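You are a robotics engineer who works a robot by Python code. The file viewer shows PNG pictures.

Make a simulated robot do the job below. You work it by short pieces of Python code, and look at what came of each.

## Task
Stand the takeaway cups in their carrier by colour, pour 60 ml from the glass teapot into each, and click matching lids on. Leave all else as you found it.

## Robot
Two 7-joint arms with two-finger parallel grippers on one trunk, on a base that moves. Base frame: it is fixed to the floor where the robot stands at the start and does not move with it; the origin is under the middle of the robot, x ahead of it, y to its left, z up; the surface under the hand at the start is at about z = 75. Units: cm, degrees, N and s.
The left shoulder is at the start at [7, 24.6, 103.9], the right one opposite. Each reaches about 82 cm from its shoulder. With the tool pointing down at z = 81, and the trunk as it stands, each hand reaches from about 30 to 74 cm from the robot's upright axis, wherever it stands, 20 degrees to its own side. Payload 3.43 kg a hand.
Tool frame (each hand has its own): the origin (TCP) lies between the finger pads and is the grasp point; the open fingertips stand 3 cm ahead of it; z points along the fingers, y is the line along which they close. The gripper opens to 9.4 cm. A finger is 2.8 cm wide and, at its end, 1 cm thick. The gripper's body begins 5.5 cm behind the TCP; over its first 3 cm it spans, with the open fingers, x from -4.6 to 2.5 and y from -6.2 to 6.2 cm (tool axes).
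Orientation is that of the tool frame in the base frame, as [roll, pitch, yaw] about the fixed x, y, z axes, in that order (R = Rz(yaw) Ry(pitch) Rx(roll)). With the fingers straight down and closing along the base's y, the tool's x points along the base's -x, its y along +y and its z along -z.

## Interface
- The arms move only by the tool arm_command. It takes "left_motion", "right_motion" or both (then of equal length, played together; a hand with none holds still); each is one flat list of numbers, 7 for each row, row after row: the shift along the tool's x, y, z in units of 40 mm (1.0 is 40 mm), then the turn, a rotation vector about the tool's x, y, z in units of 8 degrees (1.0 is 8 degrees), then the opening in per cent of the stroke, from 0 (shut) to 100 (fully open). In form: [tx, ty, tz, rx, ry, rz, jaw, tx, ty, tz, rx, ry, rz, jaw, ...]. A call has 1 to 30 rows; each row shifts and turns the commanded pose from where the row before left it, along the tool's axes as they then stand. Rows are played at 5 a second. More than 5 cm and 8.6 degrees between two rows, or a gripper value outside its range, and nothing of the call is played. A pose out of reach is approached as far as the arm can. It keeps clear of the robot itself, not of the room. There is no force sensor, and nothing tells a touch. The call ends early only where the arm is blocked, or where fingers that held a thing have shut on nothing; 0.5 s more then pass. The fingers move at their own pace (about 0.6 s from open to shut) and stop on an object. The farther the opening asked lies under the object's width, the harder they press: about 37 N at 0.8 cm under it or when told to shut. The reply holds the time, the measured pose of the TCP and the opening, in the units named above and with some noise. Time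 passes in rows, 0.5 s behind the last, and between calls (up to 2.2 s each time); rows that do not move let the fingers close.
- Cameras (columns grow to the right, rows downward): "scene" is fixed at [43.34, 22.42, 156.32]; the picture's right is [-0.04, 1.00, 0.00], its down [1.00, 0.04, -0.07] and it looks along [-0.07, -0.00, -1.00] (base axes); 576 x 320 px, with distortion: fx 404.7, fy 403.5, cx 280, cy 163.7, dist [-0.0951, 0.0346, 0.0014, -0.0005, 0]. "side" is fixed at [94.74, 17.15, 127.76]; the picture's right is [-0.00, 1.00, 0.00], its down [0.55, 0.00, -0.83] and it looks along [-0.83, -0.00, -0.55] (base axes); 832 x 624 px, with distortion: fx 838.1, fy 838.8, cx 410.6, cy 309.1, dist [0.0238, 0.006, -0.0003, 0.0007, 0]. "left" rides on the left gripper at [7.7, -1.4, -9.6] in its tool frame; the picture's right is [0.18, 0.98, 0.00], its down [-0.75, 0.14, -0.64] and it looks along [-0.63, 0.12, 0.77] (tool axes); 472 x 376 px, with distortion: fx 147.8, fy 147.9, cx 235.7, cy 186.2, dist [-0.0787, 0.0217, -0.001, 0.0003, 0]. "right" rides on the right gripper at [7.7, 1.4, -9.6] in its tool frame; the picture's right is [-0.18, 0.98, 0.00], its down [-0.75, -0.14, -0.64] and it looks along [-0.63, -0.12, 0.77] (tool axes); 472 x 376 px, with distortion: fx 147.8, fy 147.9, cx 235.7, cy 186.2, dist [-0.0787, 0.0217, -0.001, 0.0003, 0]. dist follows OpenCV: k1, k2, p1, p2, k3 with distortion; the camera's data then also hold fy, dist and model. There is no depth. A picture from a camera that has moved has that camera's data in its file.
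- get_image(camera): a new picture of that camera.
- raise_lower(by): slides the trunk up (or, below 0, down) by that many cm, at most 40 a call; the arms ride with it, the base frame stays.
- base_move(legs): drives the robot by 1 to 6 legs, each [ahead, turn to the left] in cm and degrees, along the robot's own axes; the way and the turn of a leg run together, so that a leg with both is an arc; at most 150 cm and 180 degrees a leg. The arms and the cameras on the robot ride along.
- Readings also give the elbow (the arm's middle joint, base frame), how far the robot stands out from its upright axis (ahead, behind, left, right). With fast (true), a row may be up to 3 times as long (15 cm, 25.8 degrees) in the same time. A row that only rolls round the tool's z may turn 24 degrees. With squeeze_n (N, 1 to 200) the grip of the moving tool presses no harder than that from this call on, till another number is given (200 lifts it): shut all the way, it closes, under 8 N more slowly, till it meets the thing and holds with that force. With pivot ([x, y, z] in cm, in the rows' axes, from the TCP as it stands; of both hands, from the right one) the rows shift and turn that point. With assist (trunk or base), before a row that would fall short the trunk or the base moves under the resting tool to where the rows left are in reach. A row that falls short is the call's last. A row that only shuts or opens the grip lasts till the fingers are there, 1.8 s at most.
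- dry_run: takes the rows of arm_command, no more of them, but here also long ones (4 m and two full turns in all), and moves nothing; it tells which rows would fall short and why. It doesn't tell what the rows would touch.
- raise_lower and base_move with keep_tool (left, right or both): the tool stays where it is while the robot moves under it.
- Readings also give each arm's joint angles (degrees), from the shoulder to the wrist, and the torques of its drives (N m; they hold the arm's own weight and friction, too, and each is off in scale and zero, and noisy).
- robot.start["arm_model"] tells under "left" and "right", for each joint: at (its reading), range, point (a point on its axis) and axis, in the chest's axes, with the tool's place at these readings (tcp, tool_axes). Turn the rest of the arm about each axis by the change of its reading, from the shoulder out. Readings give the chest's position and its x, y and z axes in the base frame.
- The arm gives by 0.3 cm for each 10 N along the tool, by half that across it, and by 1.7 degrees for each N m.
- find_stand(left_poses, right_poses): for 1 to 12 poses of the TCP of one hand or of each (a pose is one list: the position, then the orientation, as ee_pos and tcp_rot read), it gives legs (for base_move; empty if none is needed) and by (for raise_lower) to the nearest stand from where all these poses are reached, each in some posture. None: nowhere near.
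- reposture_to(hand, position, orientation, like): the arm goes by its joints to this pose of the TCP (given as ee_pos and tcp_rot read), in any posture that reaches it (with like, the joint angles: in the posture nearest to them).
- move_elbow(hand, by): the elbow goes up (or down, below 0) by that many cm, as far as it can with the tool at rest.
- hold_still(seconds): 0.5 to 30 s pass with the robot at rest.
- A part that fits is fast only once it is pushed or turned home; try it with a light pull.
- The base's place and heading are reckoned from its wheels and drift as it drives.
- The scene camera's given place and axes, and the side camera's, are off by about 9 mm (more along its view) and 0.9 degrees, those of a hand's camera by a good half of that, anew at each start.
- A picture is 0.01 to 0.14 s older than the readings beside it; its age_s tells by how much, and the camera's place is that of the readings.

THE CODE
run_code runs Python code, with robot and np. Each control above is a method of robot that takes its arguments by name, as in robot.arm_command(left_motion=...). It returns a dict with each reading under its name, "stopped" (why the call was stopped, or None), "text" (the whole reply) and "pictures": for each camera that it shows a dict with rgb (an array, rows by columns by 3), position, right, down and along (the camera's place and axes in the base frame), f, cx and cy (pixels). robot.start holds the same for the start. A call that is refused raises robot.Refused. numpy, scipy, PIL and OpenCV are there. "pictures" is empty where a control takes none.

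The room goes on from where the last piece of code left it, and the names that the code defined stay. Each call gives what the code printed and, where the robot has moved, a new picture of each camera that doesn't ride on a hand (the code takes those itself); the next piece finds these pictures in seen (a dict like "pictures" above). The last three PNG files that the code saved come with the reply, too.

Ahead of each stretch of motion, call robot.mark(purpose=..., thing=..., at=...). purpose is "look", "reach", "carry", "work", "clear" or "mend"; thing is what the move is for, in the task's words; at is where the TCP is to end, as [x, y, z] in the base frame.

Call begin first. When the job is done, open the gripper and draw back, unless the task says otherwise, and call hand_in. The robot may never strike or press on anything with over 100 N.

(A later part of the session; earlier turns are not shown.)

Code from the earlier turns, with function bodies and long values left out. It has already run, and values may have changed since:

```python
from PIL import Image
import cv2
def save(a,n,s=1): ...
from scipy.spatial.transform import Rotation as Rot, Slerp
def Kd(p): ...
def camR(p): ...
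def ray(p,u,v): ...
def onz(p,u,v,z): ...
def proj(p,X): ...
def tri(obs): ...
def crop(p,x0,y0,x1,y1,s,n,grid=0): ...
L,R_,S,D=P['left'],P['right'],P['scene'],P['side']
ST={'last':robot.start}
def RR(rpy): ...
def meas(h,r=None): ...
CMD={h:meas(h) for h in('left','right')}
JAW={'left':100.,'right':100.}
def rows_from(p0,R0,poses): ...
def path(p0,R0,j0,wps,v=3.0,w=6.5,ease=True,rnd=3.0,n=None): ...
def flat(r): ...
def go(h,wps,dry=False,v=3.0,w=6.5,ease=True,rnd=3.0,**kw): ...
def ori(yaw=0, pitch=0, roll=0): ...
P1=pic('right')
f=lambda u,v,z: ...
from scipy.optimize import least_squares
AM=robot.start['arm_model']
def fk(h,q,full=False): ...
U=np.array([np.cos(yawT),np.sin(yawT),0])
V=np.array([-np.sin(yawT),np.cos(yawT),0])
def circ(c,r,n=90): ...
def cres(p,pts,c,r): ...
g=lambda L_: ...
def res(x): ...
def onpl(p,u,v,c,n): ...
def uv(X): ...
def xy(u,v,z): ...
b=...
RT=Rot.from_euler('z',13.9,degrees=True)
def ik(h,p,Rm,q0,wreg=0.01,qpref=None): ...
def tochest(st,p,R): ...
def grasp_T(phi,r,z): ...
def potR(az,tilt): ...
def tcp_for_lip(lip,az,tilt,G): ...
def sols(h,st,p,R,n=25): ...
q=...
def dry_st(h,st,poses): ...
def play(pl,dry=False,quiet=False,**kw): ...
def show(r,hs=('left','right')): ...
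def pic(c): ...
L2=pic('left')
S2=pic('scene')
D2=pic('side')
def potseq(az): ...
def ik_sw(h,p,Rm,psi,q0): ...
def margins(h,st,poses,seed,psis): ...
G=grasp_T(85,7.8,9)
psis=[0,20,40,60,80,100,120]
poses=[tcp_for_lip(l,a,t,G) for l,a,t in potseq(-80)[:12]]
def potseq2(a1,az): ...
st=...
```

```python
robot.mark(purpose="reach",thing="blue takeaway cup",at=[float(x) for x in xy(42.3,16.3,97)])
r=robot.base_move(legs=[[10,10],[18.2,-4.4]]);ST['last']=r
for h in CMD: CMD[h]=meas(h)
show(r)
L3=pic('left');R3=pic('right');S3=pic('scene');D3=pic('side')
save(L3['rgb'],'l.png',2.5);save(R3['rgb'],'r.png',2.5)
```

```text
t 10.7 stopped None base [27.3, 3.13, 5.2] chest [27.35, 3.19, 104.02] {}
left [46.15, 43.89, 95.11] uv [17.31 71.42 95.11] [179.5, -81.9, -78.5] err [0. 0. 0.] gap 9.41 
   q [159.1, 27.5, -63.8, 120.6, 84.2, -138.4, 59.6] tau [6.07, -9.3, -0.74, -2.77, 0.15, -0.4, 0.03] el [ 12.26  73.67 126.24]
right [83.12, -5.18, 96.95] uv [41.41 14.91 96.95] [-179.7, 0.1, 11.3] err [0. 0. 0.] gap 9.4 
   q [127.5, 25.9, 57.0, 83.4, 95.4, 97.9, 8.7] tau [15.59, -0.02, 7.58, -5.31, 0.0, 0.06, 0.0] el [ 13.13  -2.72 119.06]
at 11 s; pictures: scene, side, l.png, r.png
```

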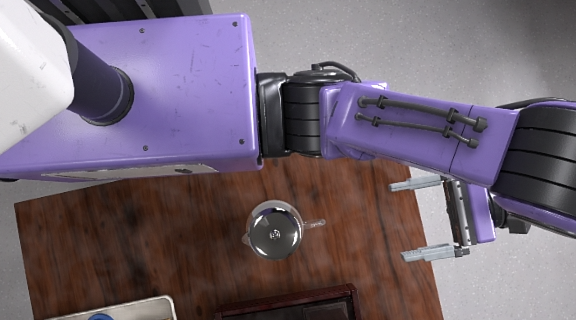

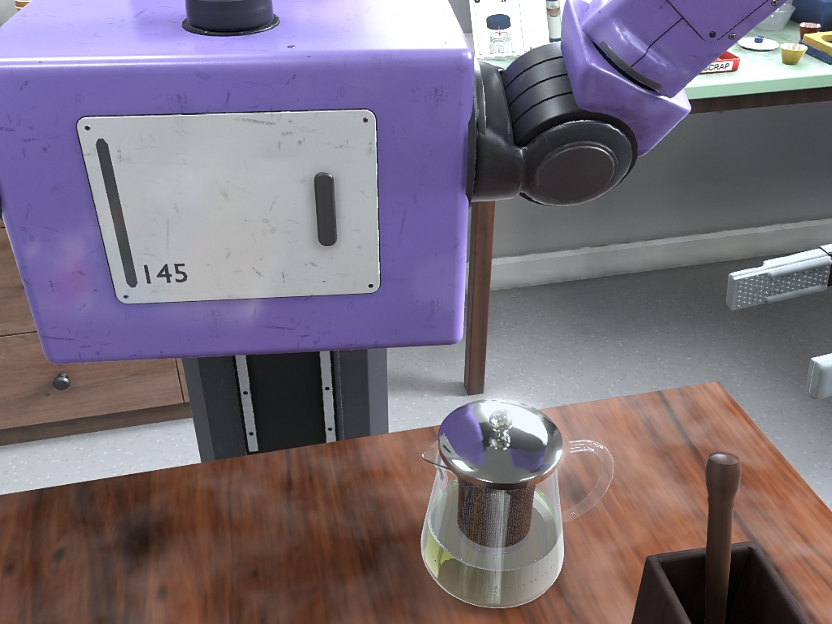

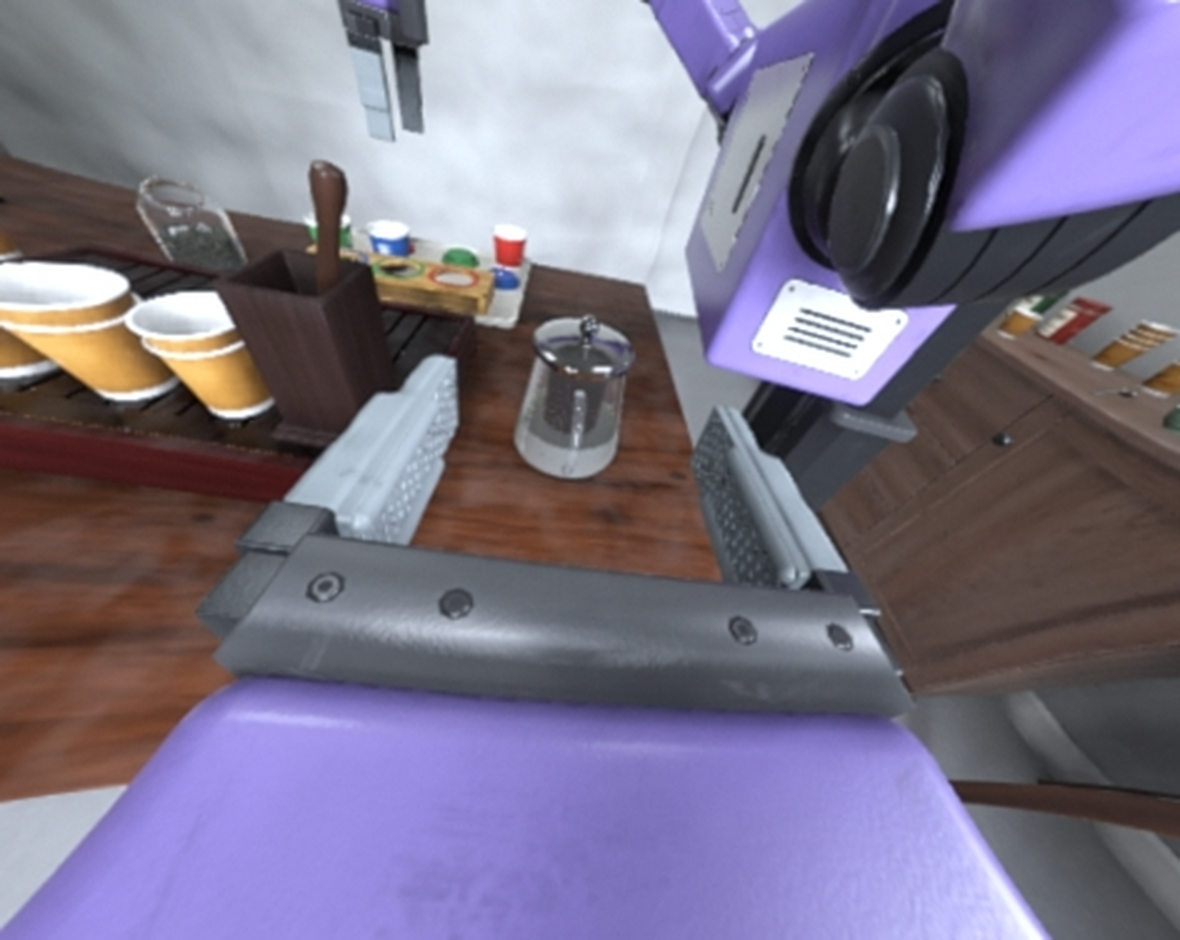

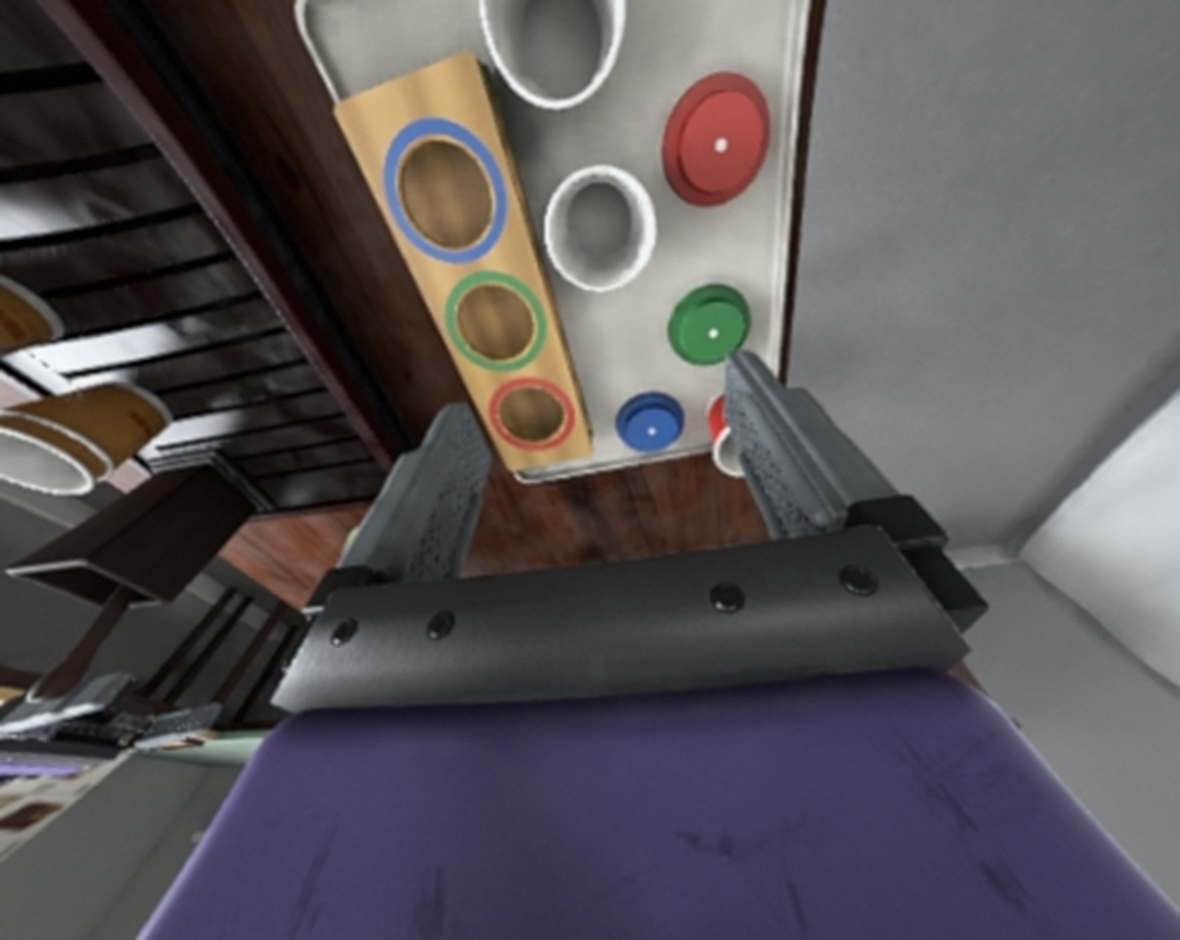

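```python
from scipy.ndimage import map_coordinates, gaussian_filter
def score(p,kind):
    a=p['rgb'].astype(float);r,g,b=a[...,0],a[...,1],a[...,2];s=a.sum(2)+1
    return {'red':(r-1.25*g+.25*b)/s,'green':(g-r)/s,'blue':(b-r)/s,'lum':s/765,'min':a.min(2)/255,'sat':(a.max(2)-a.min(2))/255}[kind]
def dot(p,u,v,w=4):
    m=score(p,'min')
    for i in range(3):
        x0,y0=int(round(u)),int(round(v));c=m[y0-w:y0+w+1,x0-w:x0+w+1];c=np.clip(c-(np.median(c)*.6+c.max()*.4),0,None)
        yy,xx=np.mgrid[y0-w:y0+w+1,x0-w:x0+w+1];u,v=(c*xx).sum()/c.sum(),(c*yy).sum()/c.sum()
    return np.array([u,v])
def rays(p,px):
    K,d=Kd(p);n=cv2.undistortPointsIter(np.array(px,float).reshape(-1,1,2),K,d,None,None,(3,50,1e-9))[:,0]
    return np.c_[n,np.ones(len(n))]@camR(p).T
def onzs(p,px,z):
    r=rays(p,px);o=np.array(p['position'],float);return o+r*((z-o[2])/r[:,2])[:,None]
def fitc(p,px,z):
    X=onzs(p,px,z)[:,:2];s=least_squares(lambda x:np.linalg.norm(X-x[:2],axis=1)-x[2],[*X.mean(0),2.5],loss='soft_l1',f_scale=.05)
    return np.array([s.x[0],s.x[1],z]),s.x[2],float(np.median(np.abs(s.fun)))
def trace(p,c,r,kind,mode,dr=.5,n=48,amin=0,amax=360,thr=0):
    m=score(p,kind);out=[];H,W=m.shape
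    for a in np.radians(np.linspace(amin,amax,n,endpoint=False)):
        rs=np.linspace(r-dr,r+dr,41);d=np.cos(a)*U+np.sin(a)*V;px=proj(p,np.array(c)+rs[:,None]*d)
        if px.min()<1 or px[:,0].max()>W-2 or px[:,1].max()>H-2: continue
        v=map_coordinates(m,[px[:,1],px[:,0]],order=3,mode='nearest')
        g={'ridge':v-v.min(),'fall':-np.gradient(v),'rise':np.gradient(v),'edge':np.abs(np.gradient(v))}[mode]
        i=g.argmax()
        if i<2 or i>38 or g[i]<=thr: continue
        j=i;k=i
        while j>0 and g[j-1]>.55*g[i]: j-=1
        while k<40 and g[k+1]>.55*g[i]: k+=1
        w=g[j:k+1]-.55*g[i];out.append((px[j:k+1]*w[:,None]).sum(0)/w.sum())
    return np.array(out)
def overlay(p,box,s,n,pts=(),curves=(),grid=10):
    c=crop(p,*box,s,None,grid);T=lambda q:((np.array(q)-box[:2]+.5)*s).round().astype(np.int32)
    for q in pts:
        for x in np.atleast_2d(q): cv2.circle(c,tuple(int(t) for t in T(x)),1,(255,0,255),-1)
    for q in curves: cv2.polylines(c,[T(proj(p,q))],True,(0,255,255),1)
    if n: Image.fromarray(c).save(n)
    return c
IM={'P1':P1,'R3':R3,'L3':L3,'L2':L2,'R0':R_,'L0':L}
CAM={'P1':'right','R3':'right','R0':'right','L3':'left','L2':'left','L0':'left'};OLD={'P1','L2','R0','L0'}
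OP=[];OC=[]
for im,nm,u,v in[('P1','bl',552,349),('P1','gl',527,434),('P1','rl',559,497),('R3','bl',651,430),('R3','gl',713,333),('R3','rl',720,145),('R0','bl',538,536),('L0','bl',153,518),('L0','gl',164,559)]:
    OP.append((im,nm,dot(IM[im],u/2.5-.3,v/2.5-.3)))
def seedc(p,pts,z): return fitc(p,np.array(pts)/2.5-.3,z)[:2]
for im,nm,kind,pts in[('R3','br','blue',[(440,126),(393,180),(455,255),(500,200)]),('R3','gr','green',[(495,276),(451,320),(500,366),(541,322)]),('R3','rr','red',[(528,382),(493,412),(535,447),(570,415)]),
                      ('P1','rr','red',[(690,353),(646,388),(675,412),(720,380)]),('P1','gr','green',[(698,424),(659,450),(685,467),(724,440)]),('P1','br','blue',[(700,474),(670,494),(692,507),(726,487)])]:
    c,r=seedc(IM[im],pts,79.5);px=trace(IM[im],c,r,kind,'ridge',.7);OC.append((im,nm,px))
for im,nm,pts,a0,a1 in[('R3','bc',[(600,169),(548,228),(600,289),(652,228)],0,360),('R3','gc',[(483,10),(505,80),(555,104),(622,10)],0,360),('P1','bc',[(622,487),(595,505),(617,520),(647,500)],110,250),('P1','rc',[(452,374),(418,398),(460,432),(494,403)],110,260),('P1','gc',[(637,528),(614,543),(635,553),(660,538)],120,240)]:
    c,r=seedc(IM[im],pts,82.5);px=trace(IM[im],c,r,'lum','ridge',.35,amin=a0,amax=a1,n=48 if a1-a0==360 else 16);OC.append((im,nm,px))
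for im,nm,px in OC:
    c,r,e=fitc(IM[im],px,79.5 if nm[1]=='r' else 82.5);print(im,nm,len(px),uv(c),round(r,2),round(e,3))
for nm in('bl','gl','rl'):
    X,e=tri([(IM[im],*q) for im,n_,q in OP if n_==nm]);print(nm,uv(X),e)
overlay(R3,(130,0,330,200),5,'a.png',[px for im,_,px in OC+OP if im=='R3'])
overlay(P1,(155,85,315,235),7,'b.png',[px for im,_,px in OC+OP if im=='P1'])
crop(L3,110,75,230,140,10,'c.png',10);
```

```text
R3 br 48 [49.85 22.27 79.5 ] 3.35 0.004
R3 gr 48 [41.73 22.23 79.5 ] 3.33 0.007
R3 rr 48 [33.63 22.19 79.5 ] 3.32 0.009
P1 rr 48 [33.02 23.37 79.5 ] 3.3 0.021
P1 gr 48 [41.07 23.47 79.5 ] 3.23 0.013
P1 br 48 [49.03 23.55 79.5 ] 3.15 0.041
R3 bc 48 [46.08 13.59 82.5 ] 2.92 0.029
R3 gc 25 [54.81 13.76 82.5 ] 2.94 0.013
P1 bc 16 [43.94 15.26 82.5 ] 2.6 0.018
P1 rc 16 [26.89  6.16 82.5 ] 2.82 0.01
P1 gc 8 [52.5  15.54 82.5 ] 2.58 0.007
bl [27.78 12.95 77.78] [0.74, 0.9, 0.89, 1.33]
gl [36.28  6.76 78.05] [1.15, 0.66, 0.98]
rl [48.62  6.38 79.8 ] [0.38, 0.38]
at 11 s; pictures: a.png, b.png, c.png
```

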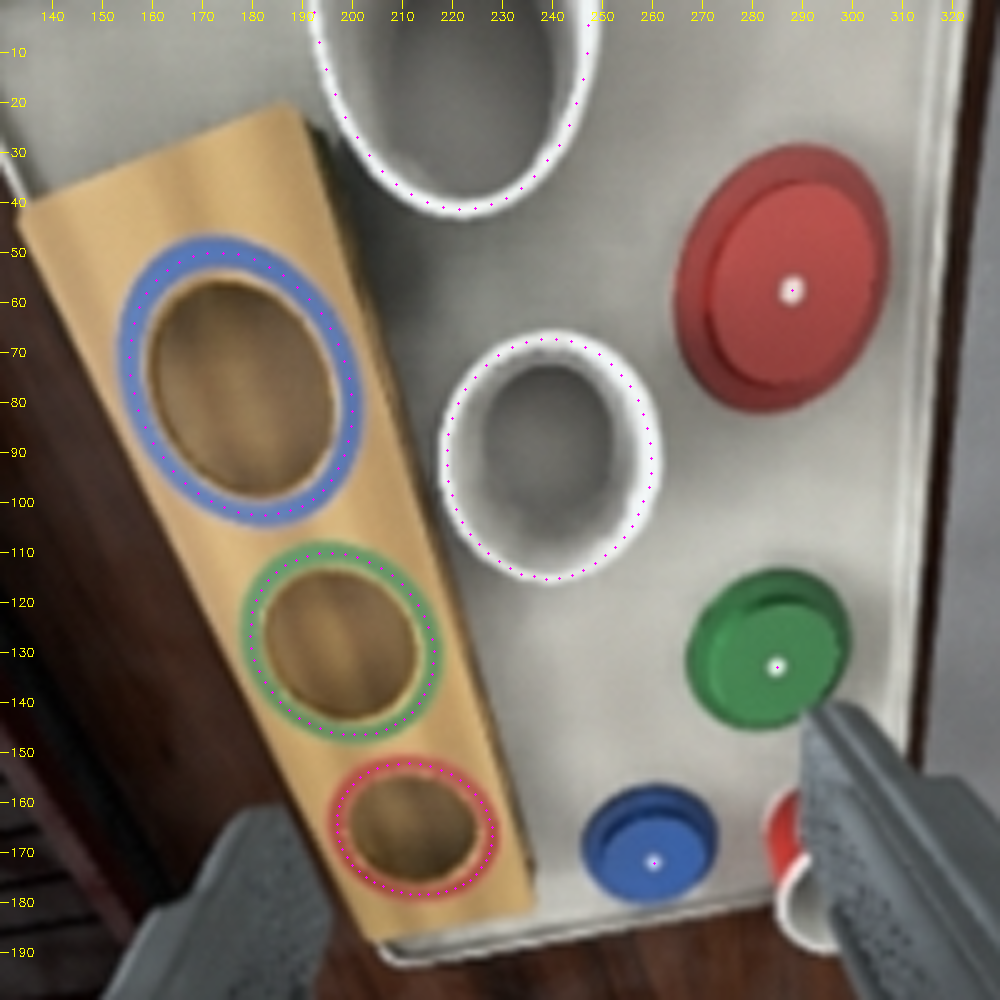

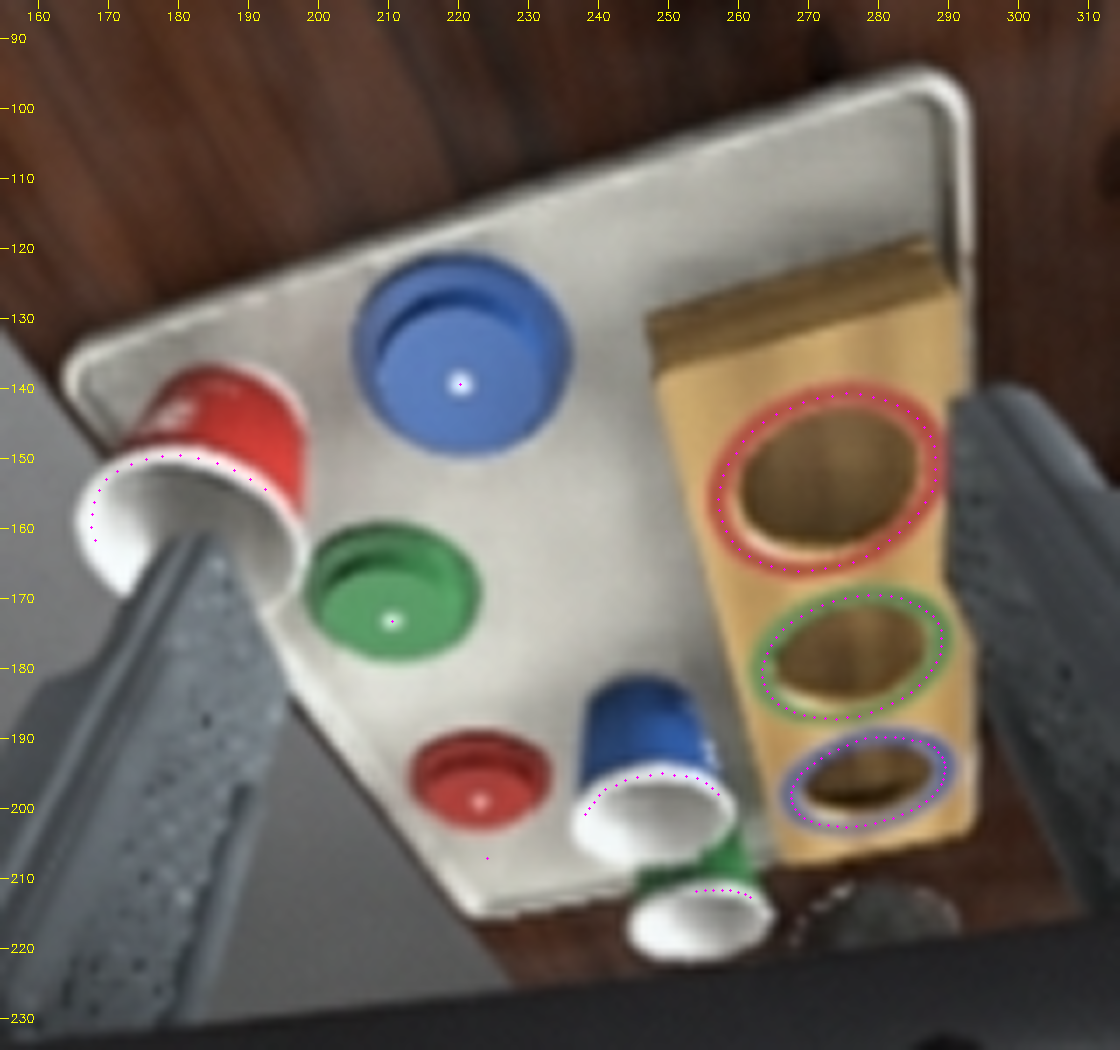

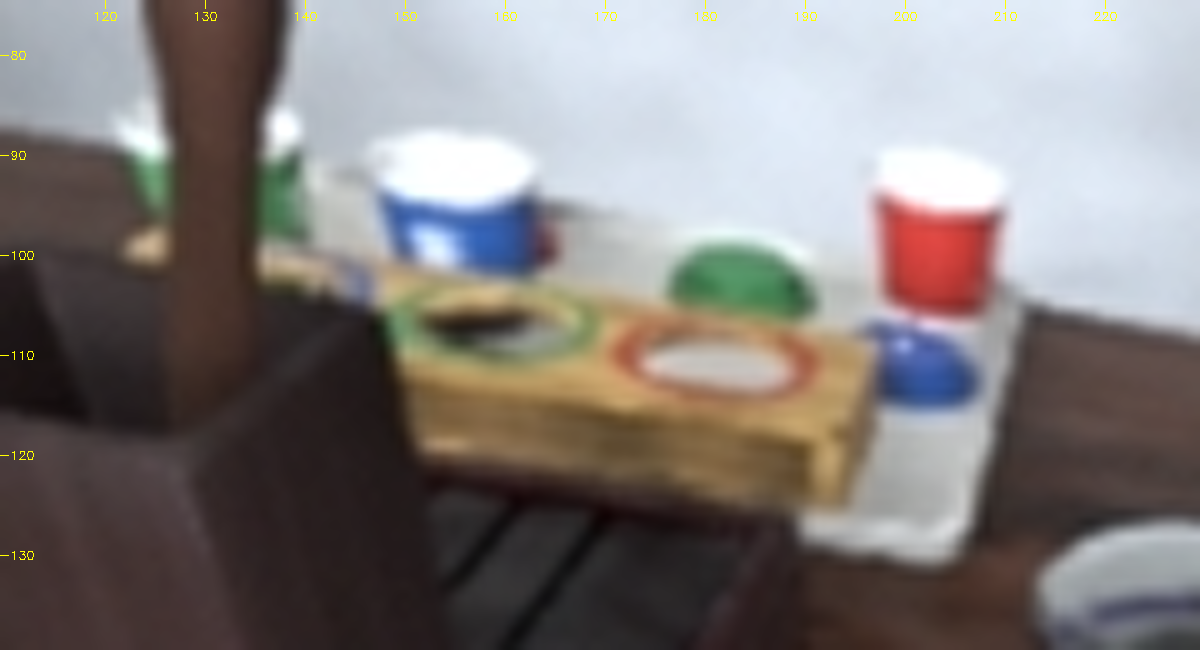

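```python
OP=[o for o in OP if not(o[0]=='P1' and o[1]=='rl')]+[('P1','rl',dot(P1,223,199,2))]
def T(yaw=180,pitch=0): return RT*Rot.from_euler('y',-pitch,degrees=True)*ori(yaw)
def mark(pu,th,p): robot.mark(purpose=pu,thing=th,at=[round(float(x),1) for x in p])
mark('reach','blue takeaway cup',xy(46.1,13.6,83.3))
go('right',[(xy(46.1,13.6,88),T(),80)])
R4=pic('right');save(R4['rgb'],'r.png',2.5);L4=pic('left')
crop(L4,110,45,230,140,9,'c.png',10);
```

```text
t 12.4 stopped None base [27.29, 3.13, 5.2] chest [27.31, 3.18, 104.02] {"right joints allow a turn about the tool's z of": [170.0, -170.0]}
right [88.08, -5.42, 88.02] uv [46.17 13.48 88.02] [-179.8, -0.2, 13.7] err [ 0.1  -0.1   0.02] gap 7.68 
   q [114.8, 21.4, 55.6, 72.7, 93.9, 89.5, 5.0] tau [16.81, -0.1, 7.57, -5.06, -0.04, -0.07, -0.02] el [ 16.71  -1.61 113.87]
at 12 s; pictures: scene, side, r.png, c.png
```

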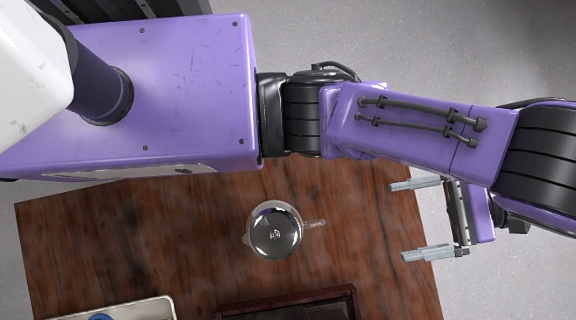

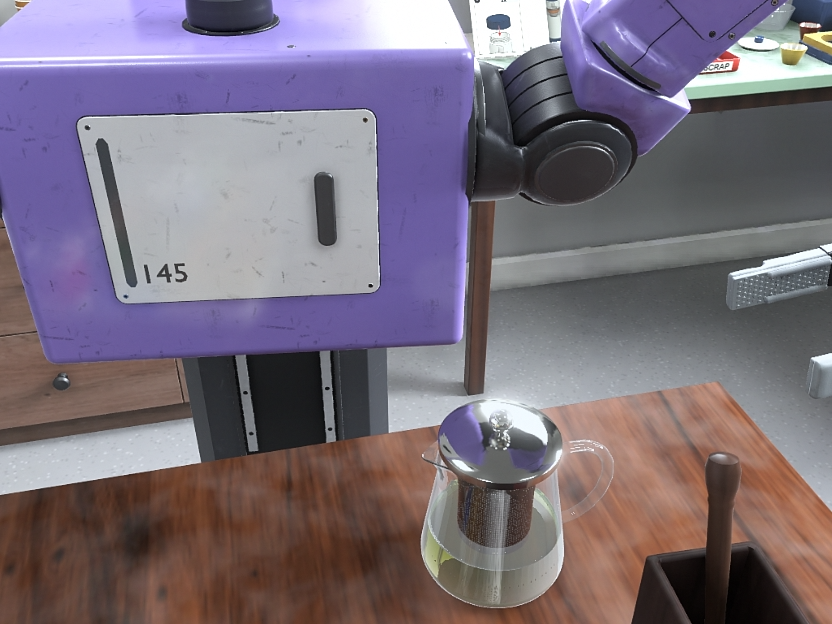

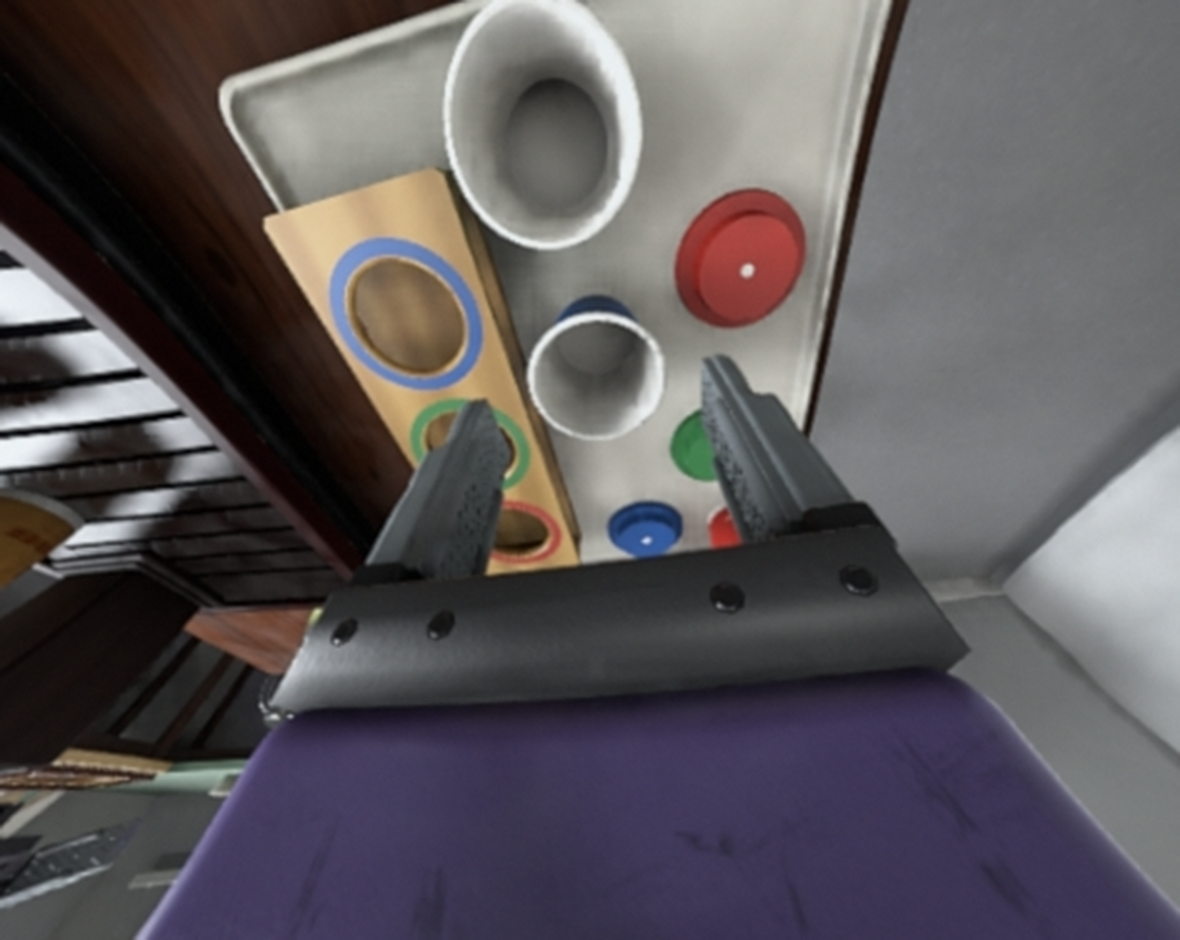

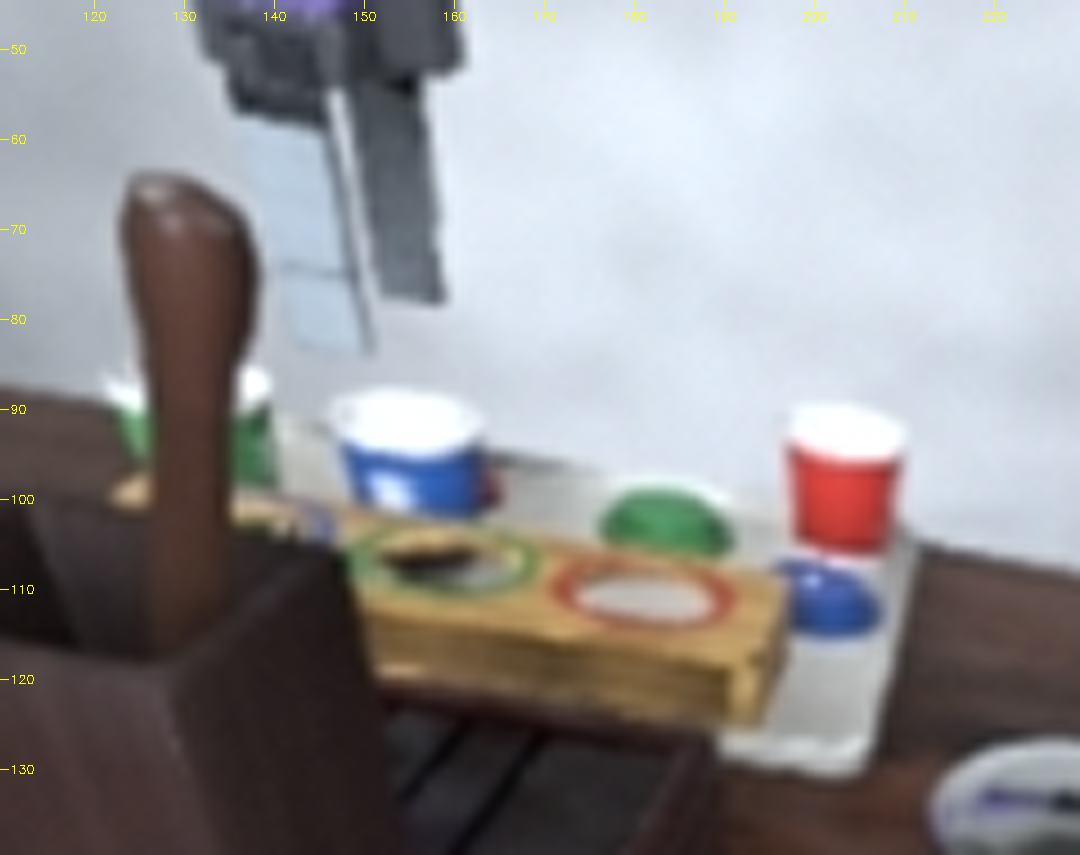

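```python
IM['R4']=R4;CAM['R4']='right'
OP+=[('R4','rl',dot(R4,747/2.5-.3,270/2.5-.3)),('R4','bl',dot(R4,646/2.5-.3,540/2.5-.3,3))]
c,r=seedc(R4,[(388,245),(338,300),(425,383),(477,325)],79.5);OC.append(('R4','br',trace(R4,c,r,'blue','ridge',.7)))
for nm,pts in[('bc',[(595,315),(532,378),(595,435),(660,374)]),('gc',[(448,110),(548,244),(636,130),(490,10)])]:
    c,r=seedc(R4,pts,82.5);OC.append(('R4',nm,trace(R4,c,r,'lum','ridge',.35)))
# outer edges of the rims are better defined than ridges
OC2=[]
for im,nm,px in OC:
    if nm[1]=='c':
        c,r,e=fitc(IM[im],px,82.5)
        px=trace(IM[im],c,r+.2,'min','fall',.35,**({'amin':120,'amax':240,'n':16} if im=='P1' else {}))
    if len(px)>5: OC2.append((im,nm,px));c,r,e=fitc(IM[im],px,79.5 if nm[1]=='r' else 82.5);print(im,nm,len(px),uv(c),round(r,2),round(e,3))
OC=[o for o in OC2 if not(o[0]=='P1' and o[1][1]=='c')]
def toolpts(p,h,X): return p['tcp'][h][0]+p['tcp'][h][1].apply(np.atleast_2d(X))
def pads(p,h):
    g=p['gap'][h]/2;return [toolpts(p,h,[[1.4,s*g,-3],[1.4,s*g,3],[-1.4,s*g,3],[-1.4,s*g,-3]]) for s in(-1,1)]
overlay(R4,(140,110,340,245),6,'a.png',[px for im,_,px in OC+OP if im=='R4'],pads(R4,'right'))
overlay(L4,(120,120,340,245),5,'b.png',[],pads(L4,'left'));
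```

```text
R3 br 48 [49.85 22.27 79.5 ] 3.35 0.004
R3 gr 48 [41.73 22.23 79.5 ] 3.33 0.007
R3 rr 48 [33.63 22.19 79.5 ] 3.32 0.009
P1 rr 48 [33.02 23.37 79.5 ] 3.3 0.021
P1 gr 48 [41.07 23.47 79.5 ] 3.23 0.013
P1 br 48 [49.03 23.55 79.5 ] 3.15 0.041
R3 bc 48 [46.06 13.55 82.5 ] 3.14 0.012
R3 gc 25 [54.82 13.73 82.5 ] 3.12 0.012
P1 bc 9 [43.77 15.28 82.5 ] 2.86 0.012
P1 rc 16 [27.04  6.15 82.5 ] 3.22 0.014
R4 br 48 [49.82 22.3  79.5 ] 3.38 0.007
R4 bc 48 [46.26 13.48 82.5 ] 3.11 0.028
R4 gc 38 [54.98 13.63 82.5 ] 3.12 0.007
at 12 s; pictures: a.png, b.png
```

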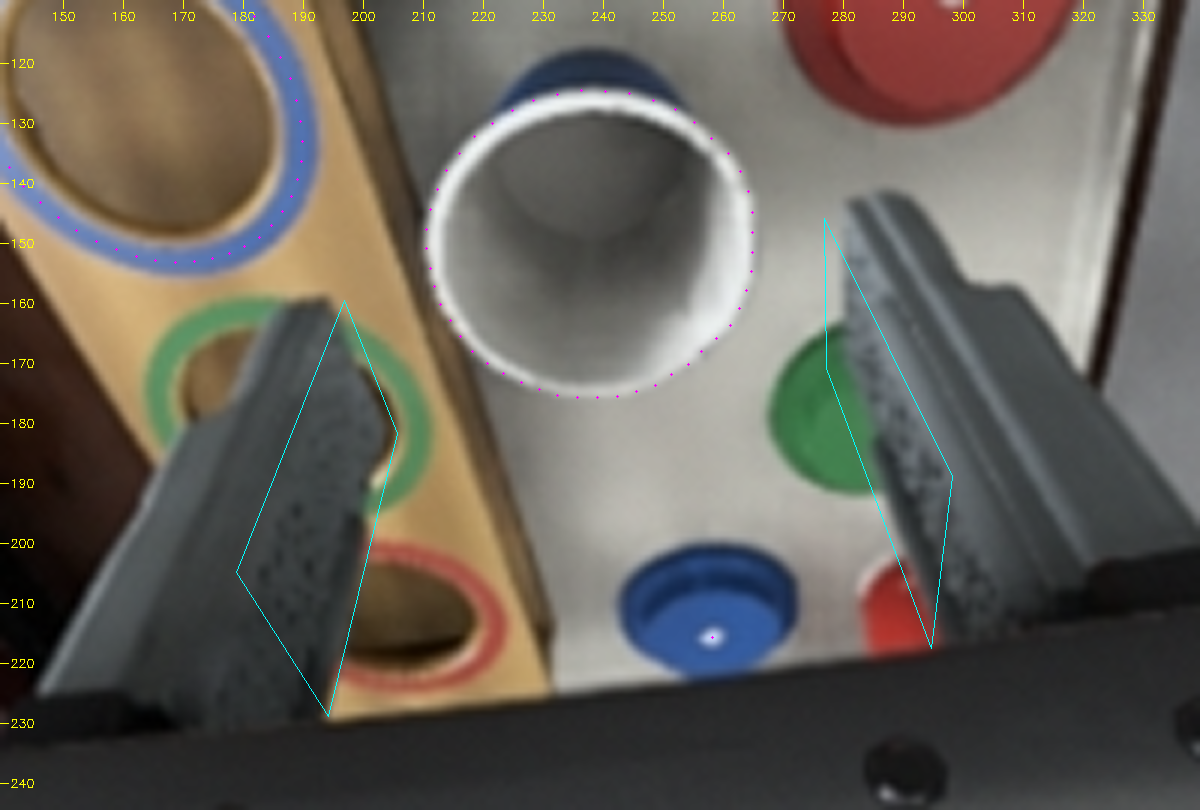

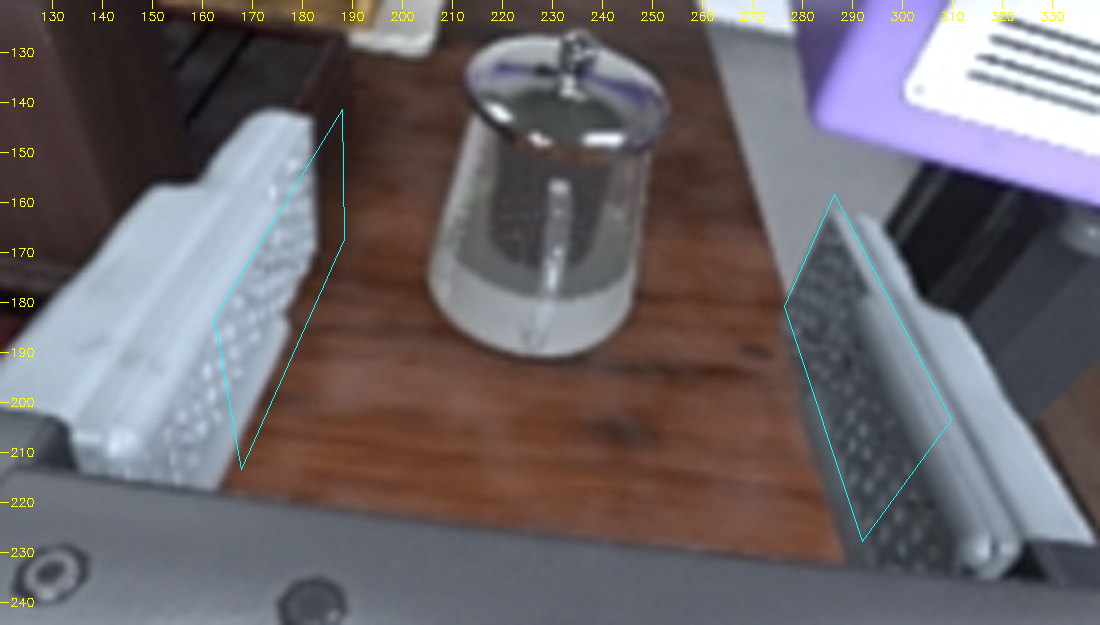

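```python
PADS=[('R4',-1,1.4,(194.6,159.3)),('R4',-1,-1.4,(203.8,182)),('R4',1,1.4,(280.3,143)),('R4',1,-1.4,(280.3,168)),
      ('L3',-1,1.4,(182,142.7)),('L3',-1,-1.4,(182.6,168.5)),('L3',1,1.4,(285.6,161.3)),('L3',1,-1.4,(275.5,184))]
def corr(p,h,he,od=None,dp=None):
    t,R=p['tcp'][h];q=dict(p);dR=(R*Rot.from_rotvec(np.radians(he[3:]))*R.inv())
    pos=np.array(p['position'])+R.apply(he[:3]);M=dR.as_matrix()@camR(p)
    if dp is not None: pos=pos+dp[:3];M=Rot.from_rotvec(np.radians(dp[3:])).as_matrix()@M
    if od is not None:
        Rz=Rot.from_euler('z',od[2],degrees=True);pos=Rz.apply(pos-[27,3,0])+[27+od[0],3+od[1],0];M=Rz.as_matrix()@M
    q['position']=pos;q['right'],q['down'],q['along']=M.T;return q
X0={'he_right':np.zeros(6),'he_left':np.zeros(6),'od':np.array([1.,-1,0]),'gapo':[.2],'zr':[79.5,3.33],'zc':[82.5,3.12],'zl':[78.],
    'br':[49.8,22.3],'gr':[41.7,22.2],'rr':[33.6,22.2],'bc':[46.1,13.5],'gc':[54.9,13.7],'rc':[28,5],'bl':[28,13],'gl':[36.5,6.7],'rl':[48.6,6.3]}
X0={k:np.array(v,float) for k,v in X0.items()}
def BA(show_=True):
    global X0
    ims=sorted({o[0] for o in OP+OC})
    for im in ims: X0.setdefault('dp_'+im,np.zeros(6))
    keys=list(X0);sz=np.cumsum([0]+[len(X0[k]) for k in keys]);x0=np.concatenate([X0[k] for k in keys])
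    un=lambda x:{k:x[sz[i]:sz[i+1]] for i,k in enumerate(keys)}
    def f_(x,rep=False):
        X=un(x);C={im:corr(IM[im],CAM[im],X['he_'+CAM[im]],X['od'] if im in OLD else None,X['dp_'+im]) for im in ims};out=[]
        for im,nm,q in OP:
            out.append((proj(C[im],xy(*X[nm][:2],X[nm][2] if len(X[nm])>2 else X['z'+nm[1]][0]))[0]-q)/.35)
            if rep and np.abs(out[-1]).max()>2: print(im,nm,out[-1]*.35)
        for im,nm,px in OC:
            z,r=X['z'+nm[1]];c=xy(*X[nm],z);W=onzs(C[im],px,z)-c;d=np.linalg.norm(W,axis=1)
            e=np.linalg.norm(proj(C[im],c+W/d[:,None]*r)-px,axis=1)*np.sign(d-r);out.append(e/.7)
            if rep and np.abs(e).mean()>.35: print(im,nm,np.abs(e).mean())
        for im,s_,x_,q in PADS:
            h=CAM[im];p=corr(IM[im],h,X['he_'+h]);out.append((proj(p,toolpts(p,h,[x_,s_*(p['gap'][h]/2+X['gapo'][0]),3]))[0]-q)/1.)
        for h in('left','right'): out.append(X['he_'+h]/.35)
        for im in ims: out.append(X['dp_'+im]/np.array([.06]*3+[.12]*3))
        out.append((x-x0)*.02)
        return np.concatenate(out)
    s=least_squares(f_,x0,loss='soft_l1',f_scale=1.5,max_nfev=30);X0=un(s.x);f_(s.x,True)
    sd=un(np.sqrt(np.diag(np.linalg.inv(s.jac.T@s.jac))))
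    if show_:
        for k in keys:
            if not k.startswith('dp_'): print(k,X0[k],'+-',sd[k])
OP+=[('L3','rr',np.array([181,110.3])),('L3','gr',np.array([158.7,106.8]))]
BA()
def cc(p,h='right'): return corr(p,h,X0['he_'+h])
for p in(R3,R4):
    q=cc(p);c=xy(*X0['br'],X0['zr'][0]);px=trace(q,c,2.75,'lum','rise',.3);print('hole',fitc(q,px,c[2])[1:])
    c=xy(*X0['gc'],76.3);px=trace(q,c,2.1,'lum','rise',.35);cb,rb,e=fitc(q,px,76.3);print('cup floor',uv(cb),rb,e,len(px))
q=cc(R4);b=X0['bc']
overlay(q,(120,0,340,190),5,'a.png',[px],[circ(xy(*b,75.6),2.2),circ(xy(*X0['br'],X0['zr'][0]),2.75),circ(xy(*X0['rl'],X0['zl'][0]),2.35),circ(xy(*X0['rl'],76.3),3.35)]);
```

```text
Traceback (most recent call last):
  File "code18", line 41, in <module>
    BA()
    ~~^^
  File "code18", line 35, in BA
    s=least_squares(f_,x0,loss='soft_l1',f_scale=1.5,max_nfev=30);X0=un(s.x);f_(s.x,True)
  File "code18", line 21, in f_
    X=un(x);C={im:corr(IM[im],CAM[im],X['he_'+CAM[im]],X['od'] if im in OLD else None,X['dp_'+im]) for im in ims};out=[]
                  ~~~~^^^^^^^^^^^^^^^^^^^^^^^^^^^^^^^^^^^^^^^^^^^^^^^^^^^^^^^^^^^^^^^^^^^^^^^^^^^^
  File "code18", line 5, in corr
    t,R=p['tcp'][h];q=dict(p);dR=(R*Rot.from_rotvec(np.radians(he[3:]))*R.inv())
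        ~^^^^^^^
KeyError: 'tcp'
at 12 s; pictures: none, as the robot has not moved
```

```python
for p in(R_,L): p['tcp']={h:meas(h,robot.start) for h in('left','right')}
P1['tcp']={'right':(np.array([62.52,-7.1,96.73]),RR([179.7,9.6,-172.0]))}
BA()
def cc(p,h='right'): return corr(p,h,X0['he_'+h])
for p in(R3,R4):
    q=cc(p);c=xy(*X0['br'],X0['zr'][0]);px=trace(q,c,2.75,'lum','rise',.3);print('hole',fitc(q,px,c[2])[1:])
    c=xy(*X0['gc'],76.3);px=trace(q,c,2.1,'lum','rise',.35);cb,rb,e=fitc(q,px,76.3);print('cup floor',uv(cb),rb,e,len(px))
q=cc(R4);b=X0['bc']
overlay(q,(120,0,340,190),5,'a.png',[px],[circ(xy(*b,75.6),2.2),circ(xy(*X0['br'],X0['zr'][0]),2.75),circ(xy(*X0['rl'],X0['zl'][0]),2.35),circ(xy(*X0['rl'],76.3),3.35)]);
```

```text
L0 bl [ 1.02 -0.05]
he_right [-0.12 -0.11  0.04 -0.3  -0.33  0.33] +- [0.13 0.09 0.2  0.22 0.15 0.32]
he_left [-0.08  0.14  0.2  -0.26  0.89 -0.57] +- [0.12 0.09 0.21 0.23 0.27 0.22]
od [ 0.86 -0.58 -0.56] +- [0.39 0.31 0.26]
gapo [0.23] +- [0.07]
zr [79.98  3.27] +- [0.23 0.02]
zc [82.22  3.17] +- [0.23 0.03]
zl [77.7] +- [0.24]
br [49.67 22.04] +- [0.15 0.11]
gr [41.71 22.07] +- [0.16 0.11]
rr [33.7 22.1] +- [0.19 0.12]
bc [45.83 13.57] +- [0.14 0.08]
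gc [54.7  13.68] +- [0.15 0.1 ]
rc [28.  5.] +- [50. 50.]
bl [28.16 12.38] +- [0.21 0.14]
gl [36.47  6.41] +- [0.18 0.13]
rl [48.24  5.36] +- [0.15 0.12]
hole (np.float64(2.719613152458832), 0.010480941677219802)
cup floor [54.73 13.65 76.3 ] 2.3098091793617055 0.024603356916284236 26
hole (np.float64(2.7144334689687017), 0.01824884283408723)
cup floor [54.78 13.68 76.3 ] 2.3355914574791647 0.0200064585857318 34
at 12 s; pictures: a.png
```

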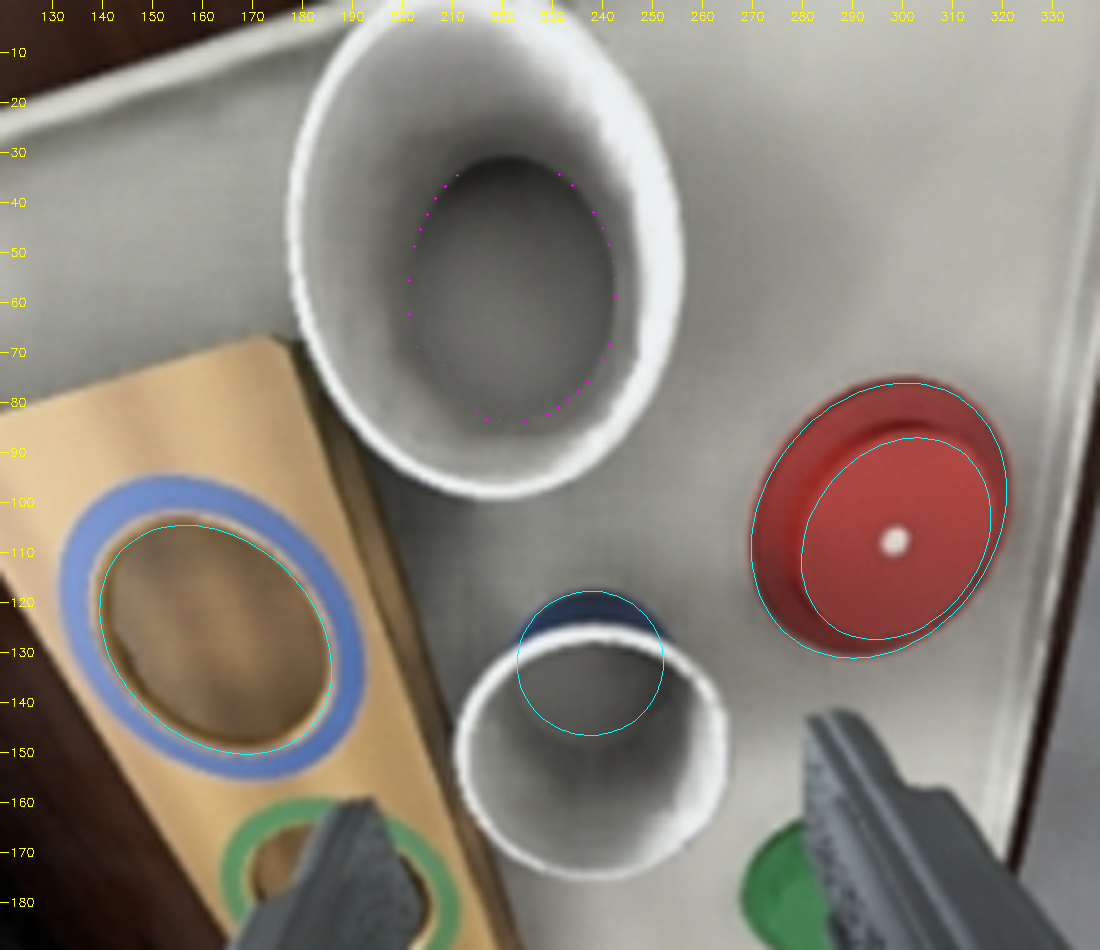

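```python
def sync(h,a=.7):
    p,R=meas(h);p0,R0=CMD[h];CMD[h]=(p0+a*(p-p0),R0*Rot.from_rotvec(a*(R0.inv()*R).as_rotvec()))
def seg(h,wps,prev=None,**kw):
    s=prev[-1] if prev else (*CMD[h],JAW[h]);return (prev or [])+path(*s,wps,**kw)
def jaw(prev,j,n=1): return prev+[(prev[-1][0],prev[-1][1],j)]*n
sync('right')
g=xy(*X0['bc'],83.7);mark('reach','blue takeaway cup',g)
pl=seg('right',[(g,T(),80)],v=1.8);pl=jaw(jaw(pl,80),0)
play({'right':pl},squeeze_n=8)
R5=pic('right');q=cc(R5)
px=trace(q,xy(*X0['bc'],82.2),3.15,'min','fall',.35,amin=-60,amax=60,n=16)
overlay(q,(100,40,350,245),4,'a.png',[px],[circ(xy(*X0['bc'],82.2),3.15),circ(xy(*X0['br'],80),2.8)]);
```

```text
t 15.4 stopped None base [27.29, 3.13, 5.2] chest [27.3, 3.18, 104.02] {"right joints allow a turn about the tool's z of": [160.0, -180.0]}
right [87.66, -5.29, 83.72] uv [45.79 13.71 83.72] [179.6, 0.0, 14.2] err [-0.07  0.13  0.02] gap 6.03 
   q [110.8, 21.6, 55.0, 74.1, 92.5, 84.7, 8.2] tau [17.16, -0.1, 7.38, -4.52, 0.02, 0.1, -0.03] el [ 17.44  -1.37 112.34]
at 15 s; pictures: scene, side, a.png
```

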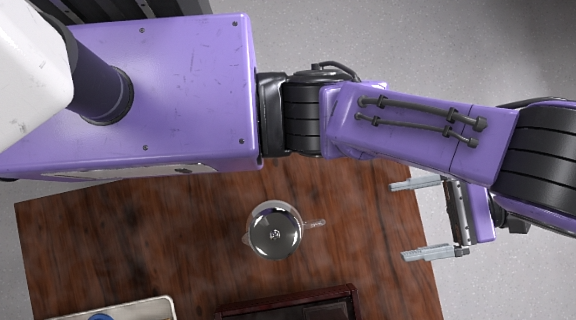

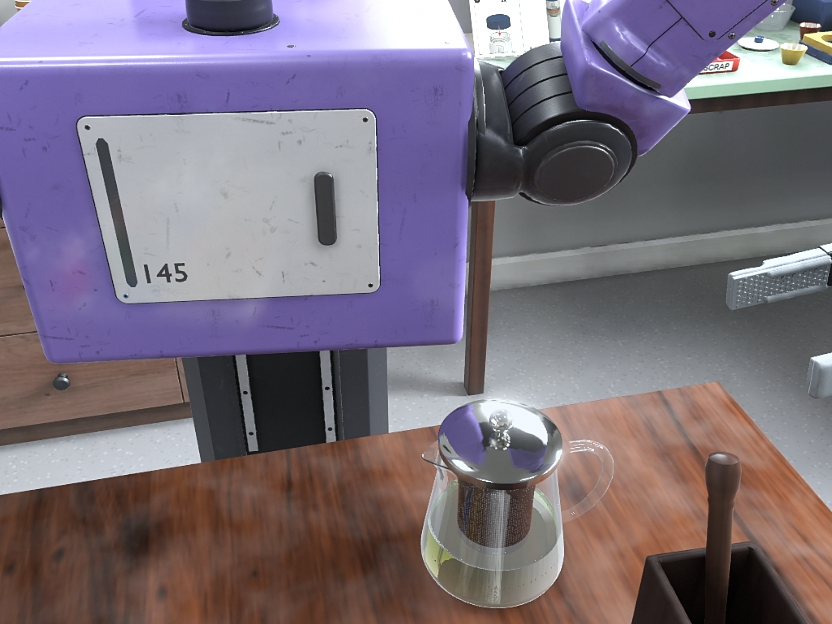

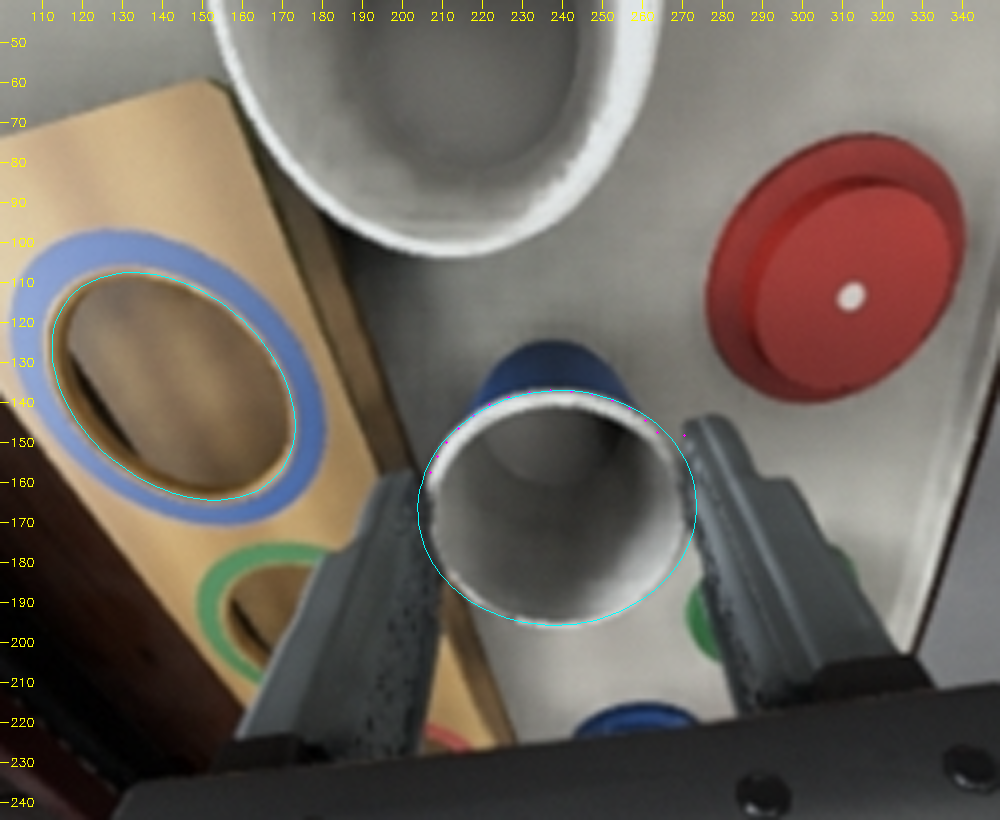

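```python
b=X0['bc'];t_=X0['br']
mark('carry','blue takeaway cup',xy(*t_,84.0))
pl=seg('right',[(xy(*b,90.7),None,0),(xy(*t_,90.7),None,0),(xy(*t_,88.8),None,0)],v=2.2,rnd=1.6)
play({'right':pl})
R6=pic('right');q=cc(R6);L6=pic('left')
tp=meas('right')[0]
overlay(q,(100,40,350,245),4,'a.png',[],[circ(tp-[0,0,1.5],3.1),circ(tp-[0,0,8.1],2.25),circ(xy(*X0['br'],80),2.8)]);
crop(L6,110,45,230,140,7,'c.png',10);
```

```text
t 18.1 stopped None base [27.29, 3.13, 5.2] chest [27.31, 3.18, 104.02] {"right joints allow a turn about the tool's z of": [170.0, -170.0]}
right [89.32, 3.76, 88.66] uv [49.58 22.1  88.66] [179.6, 0.1, 14.2] err [-0.1   0.03 -0.14] gap 5.8 
   q [109.5, 4.2, 58.3, 53.3, 94.9, 95.6, 2.3] tau [17.49, 1.38, 6.12, -4.95, -0.04, -0.06, 0.07] el [ 20.06   6.92 111.99]
at 18 s; pictures: scene, side, a.png, c.png
```

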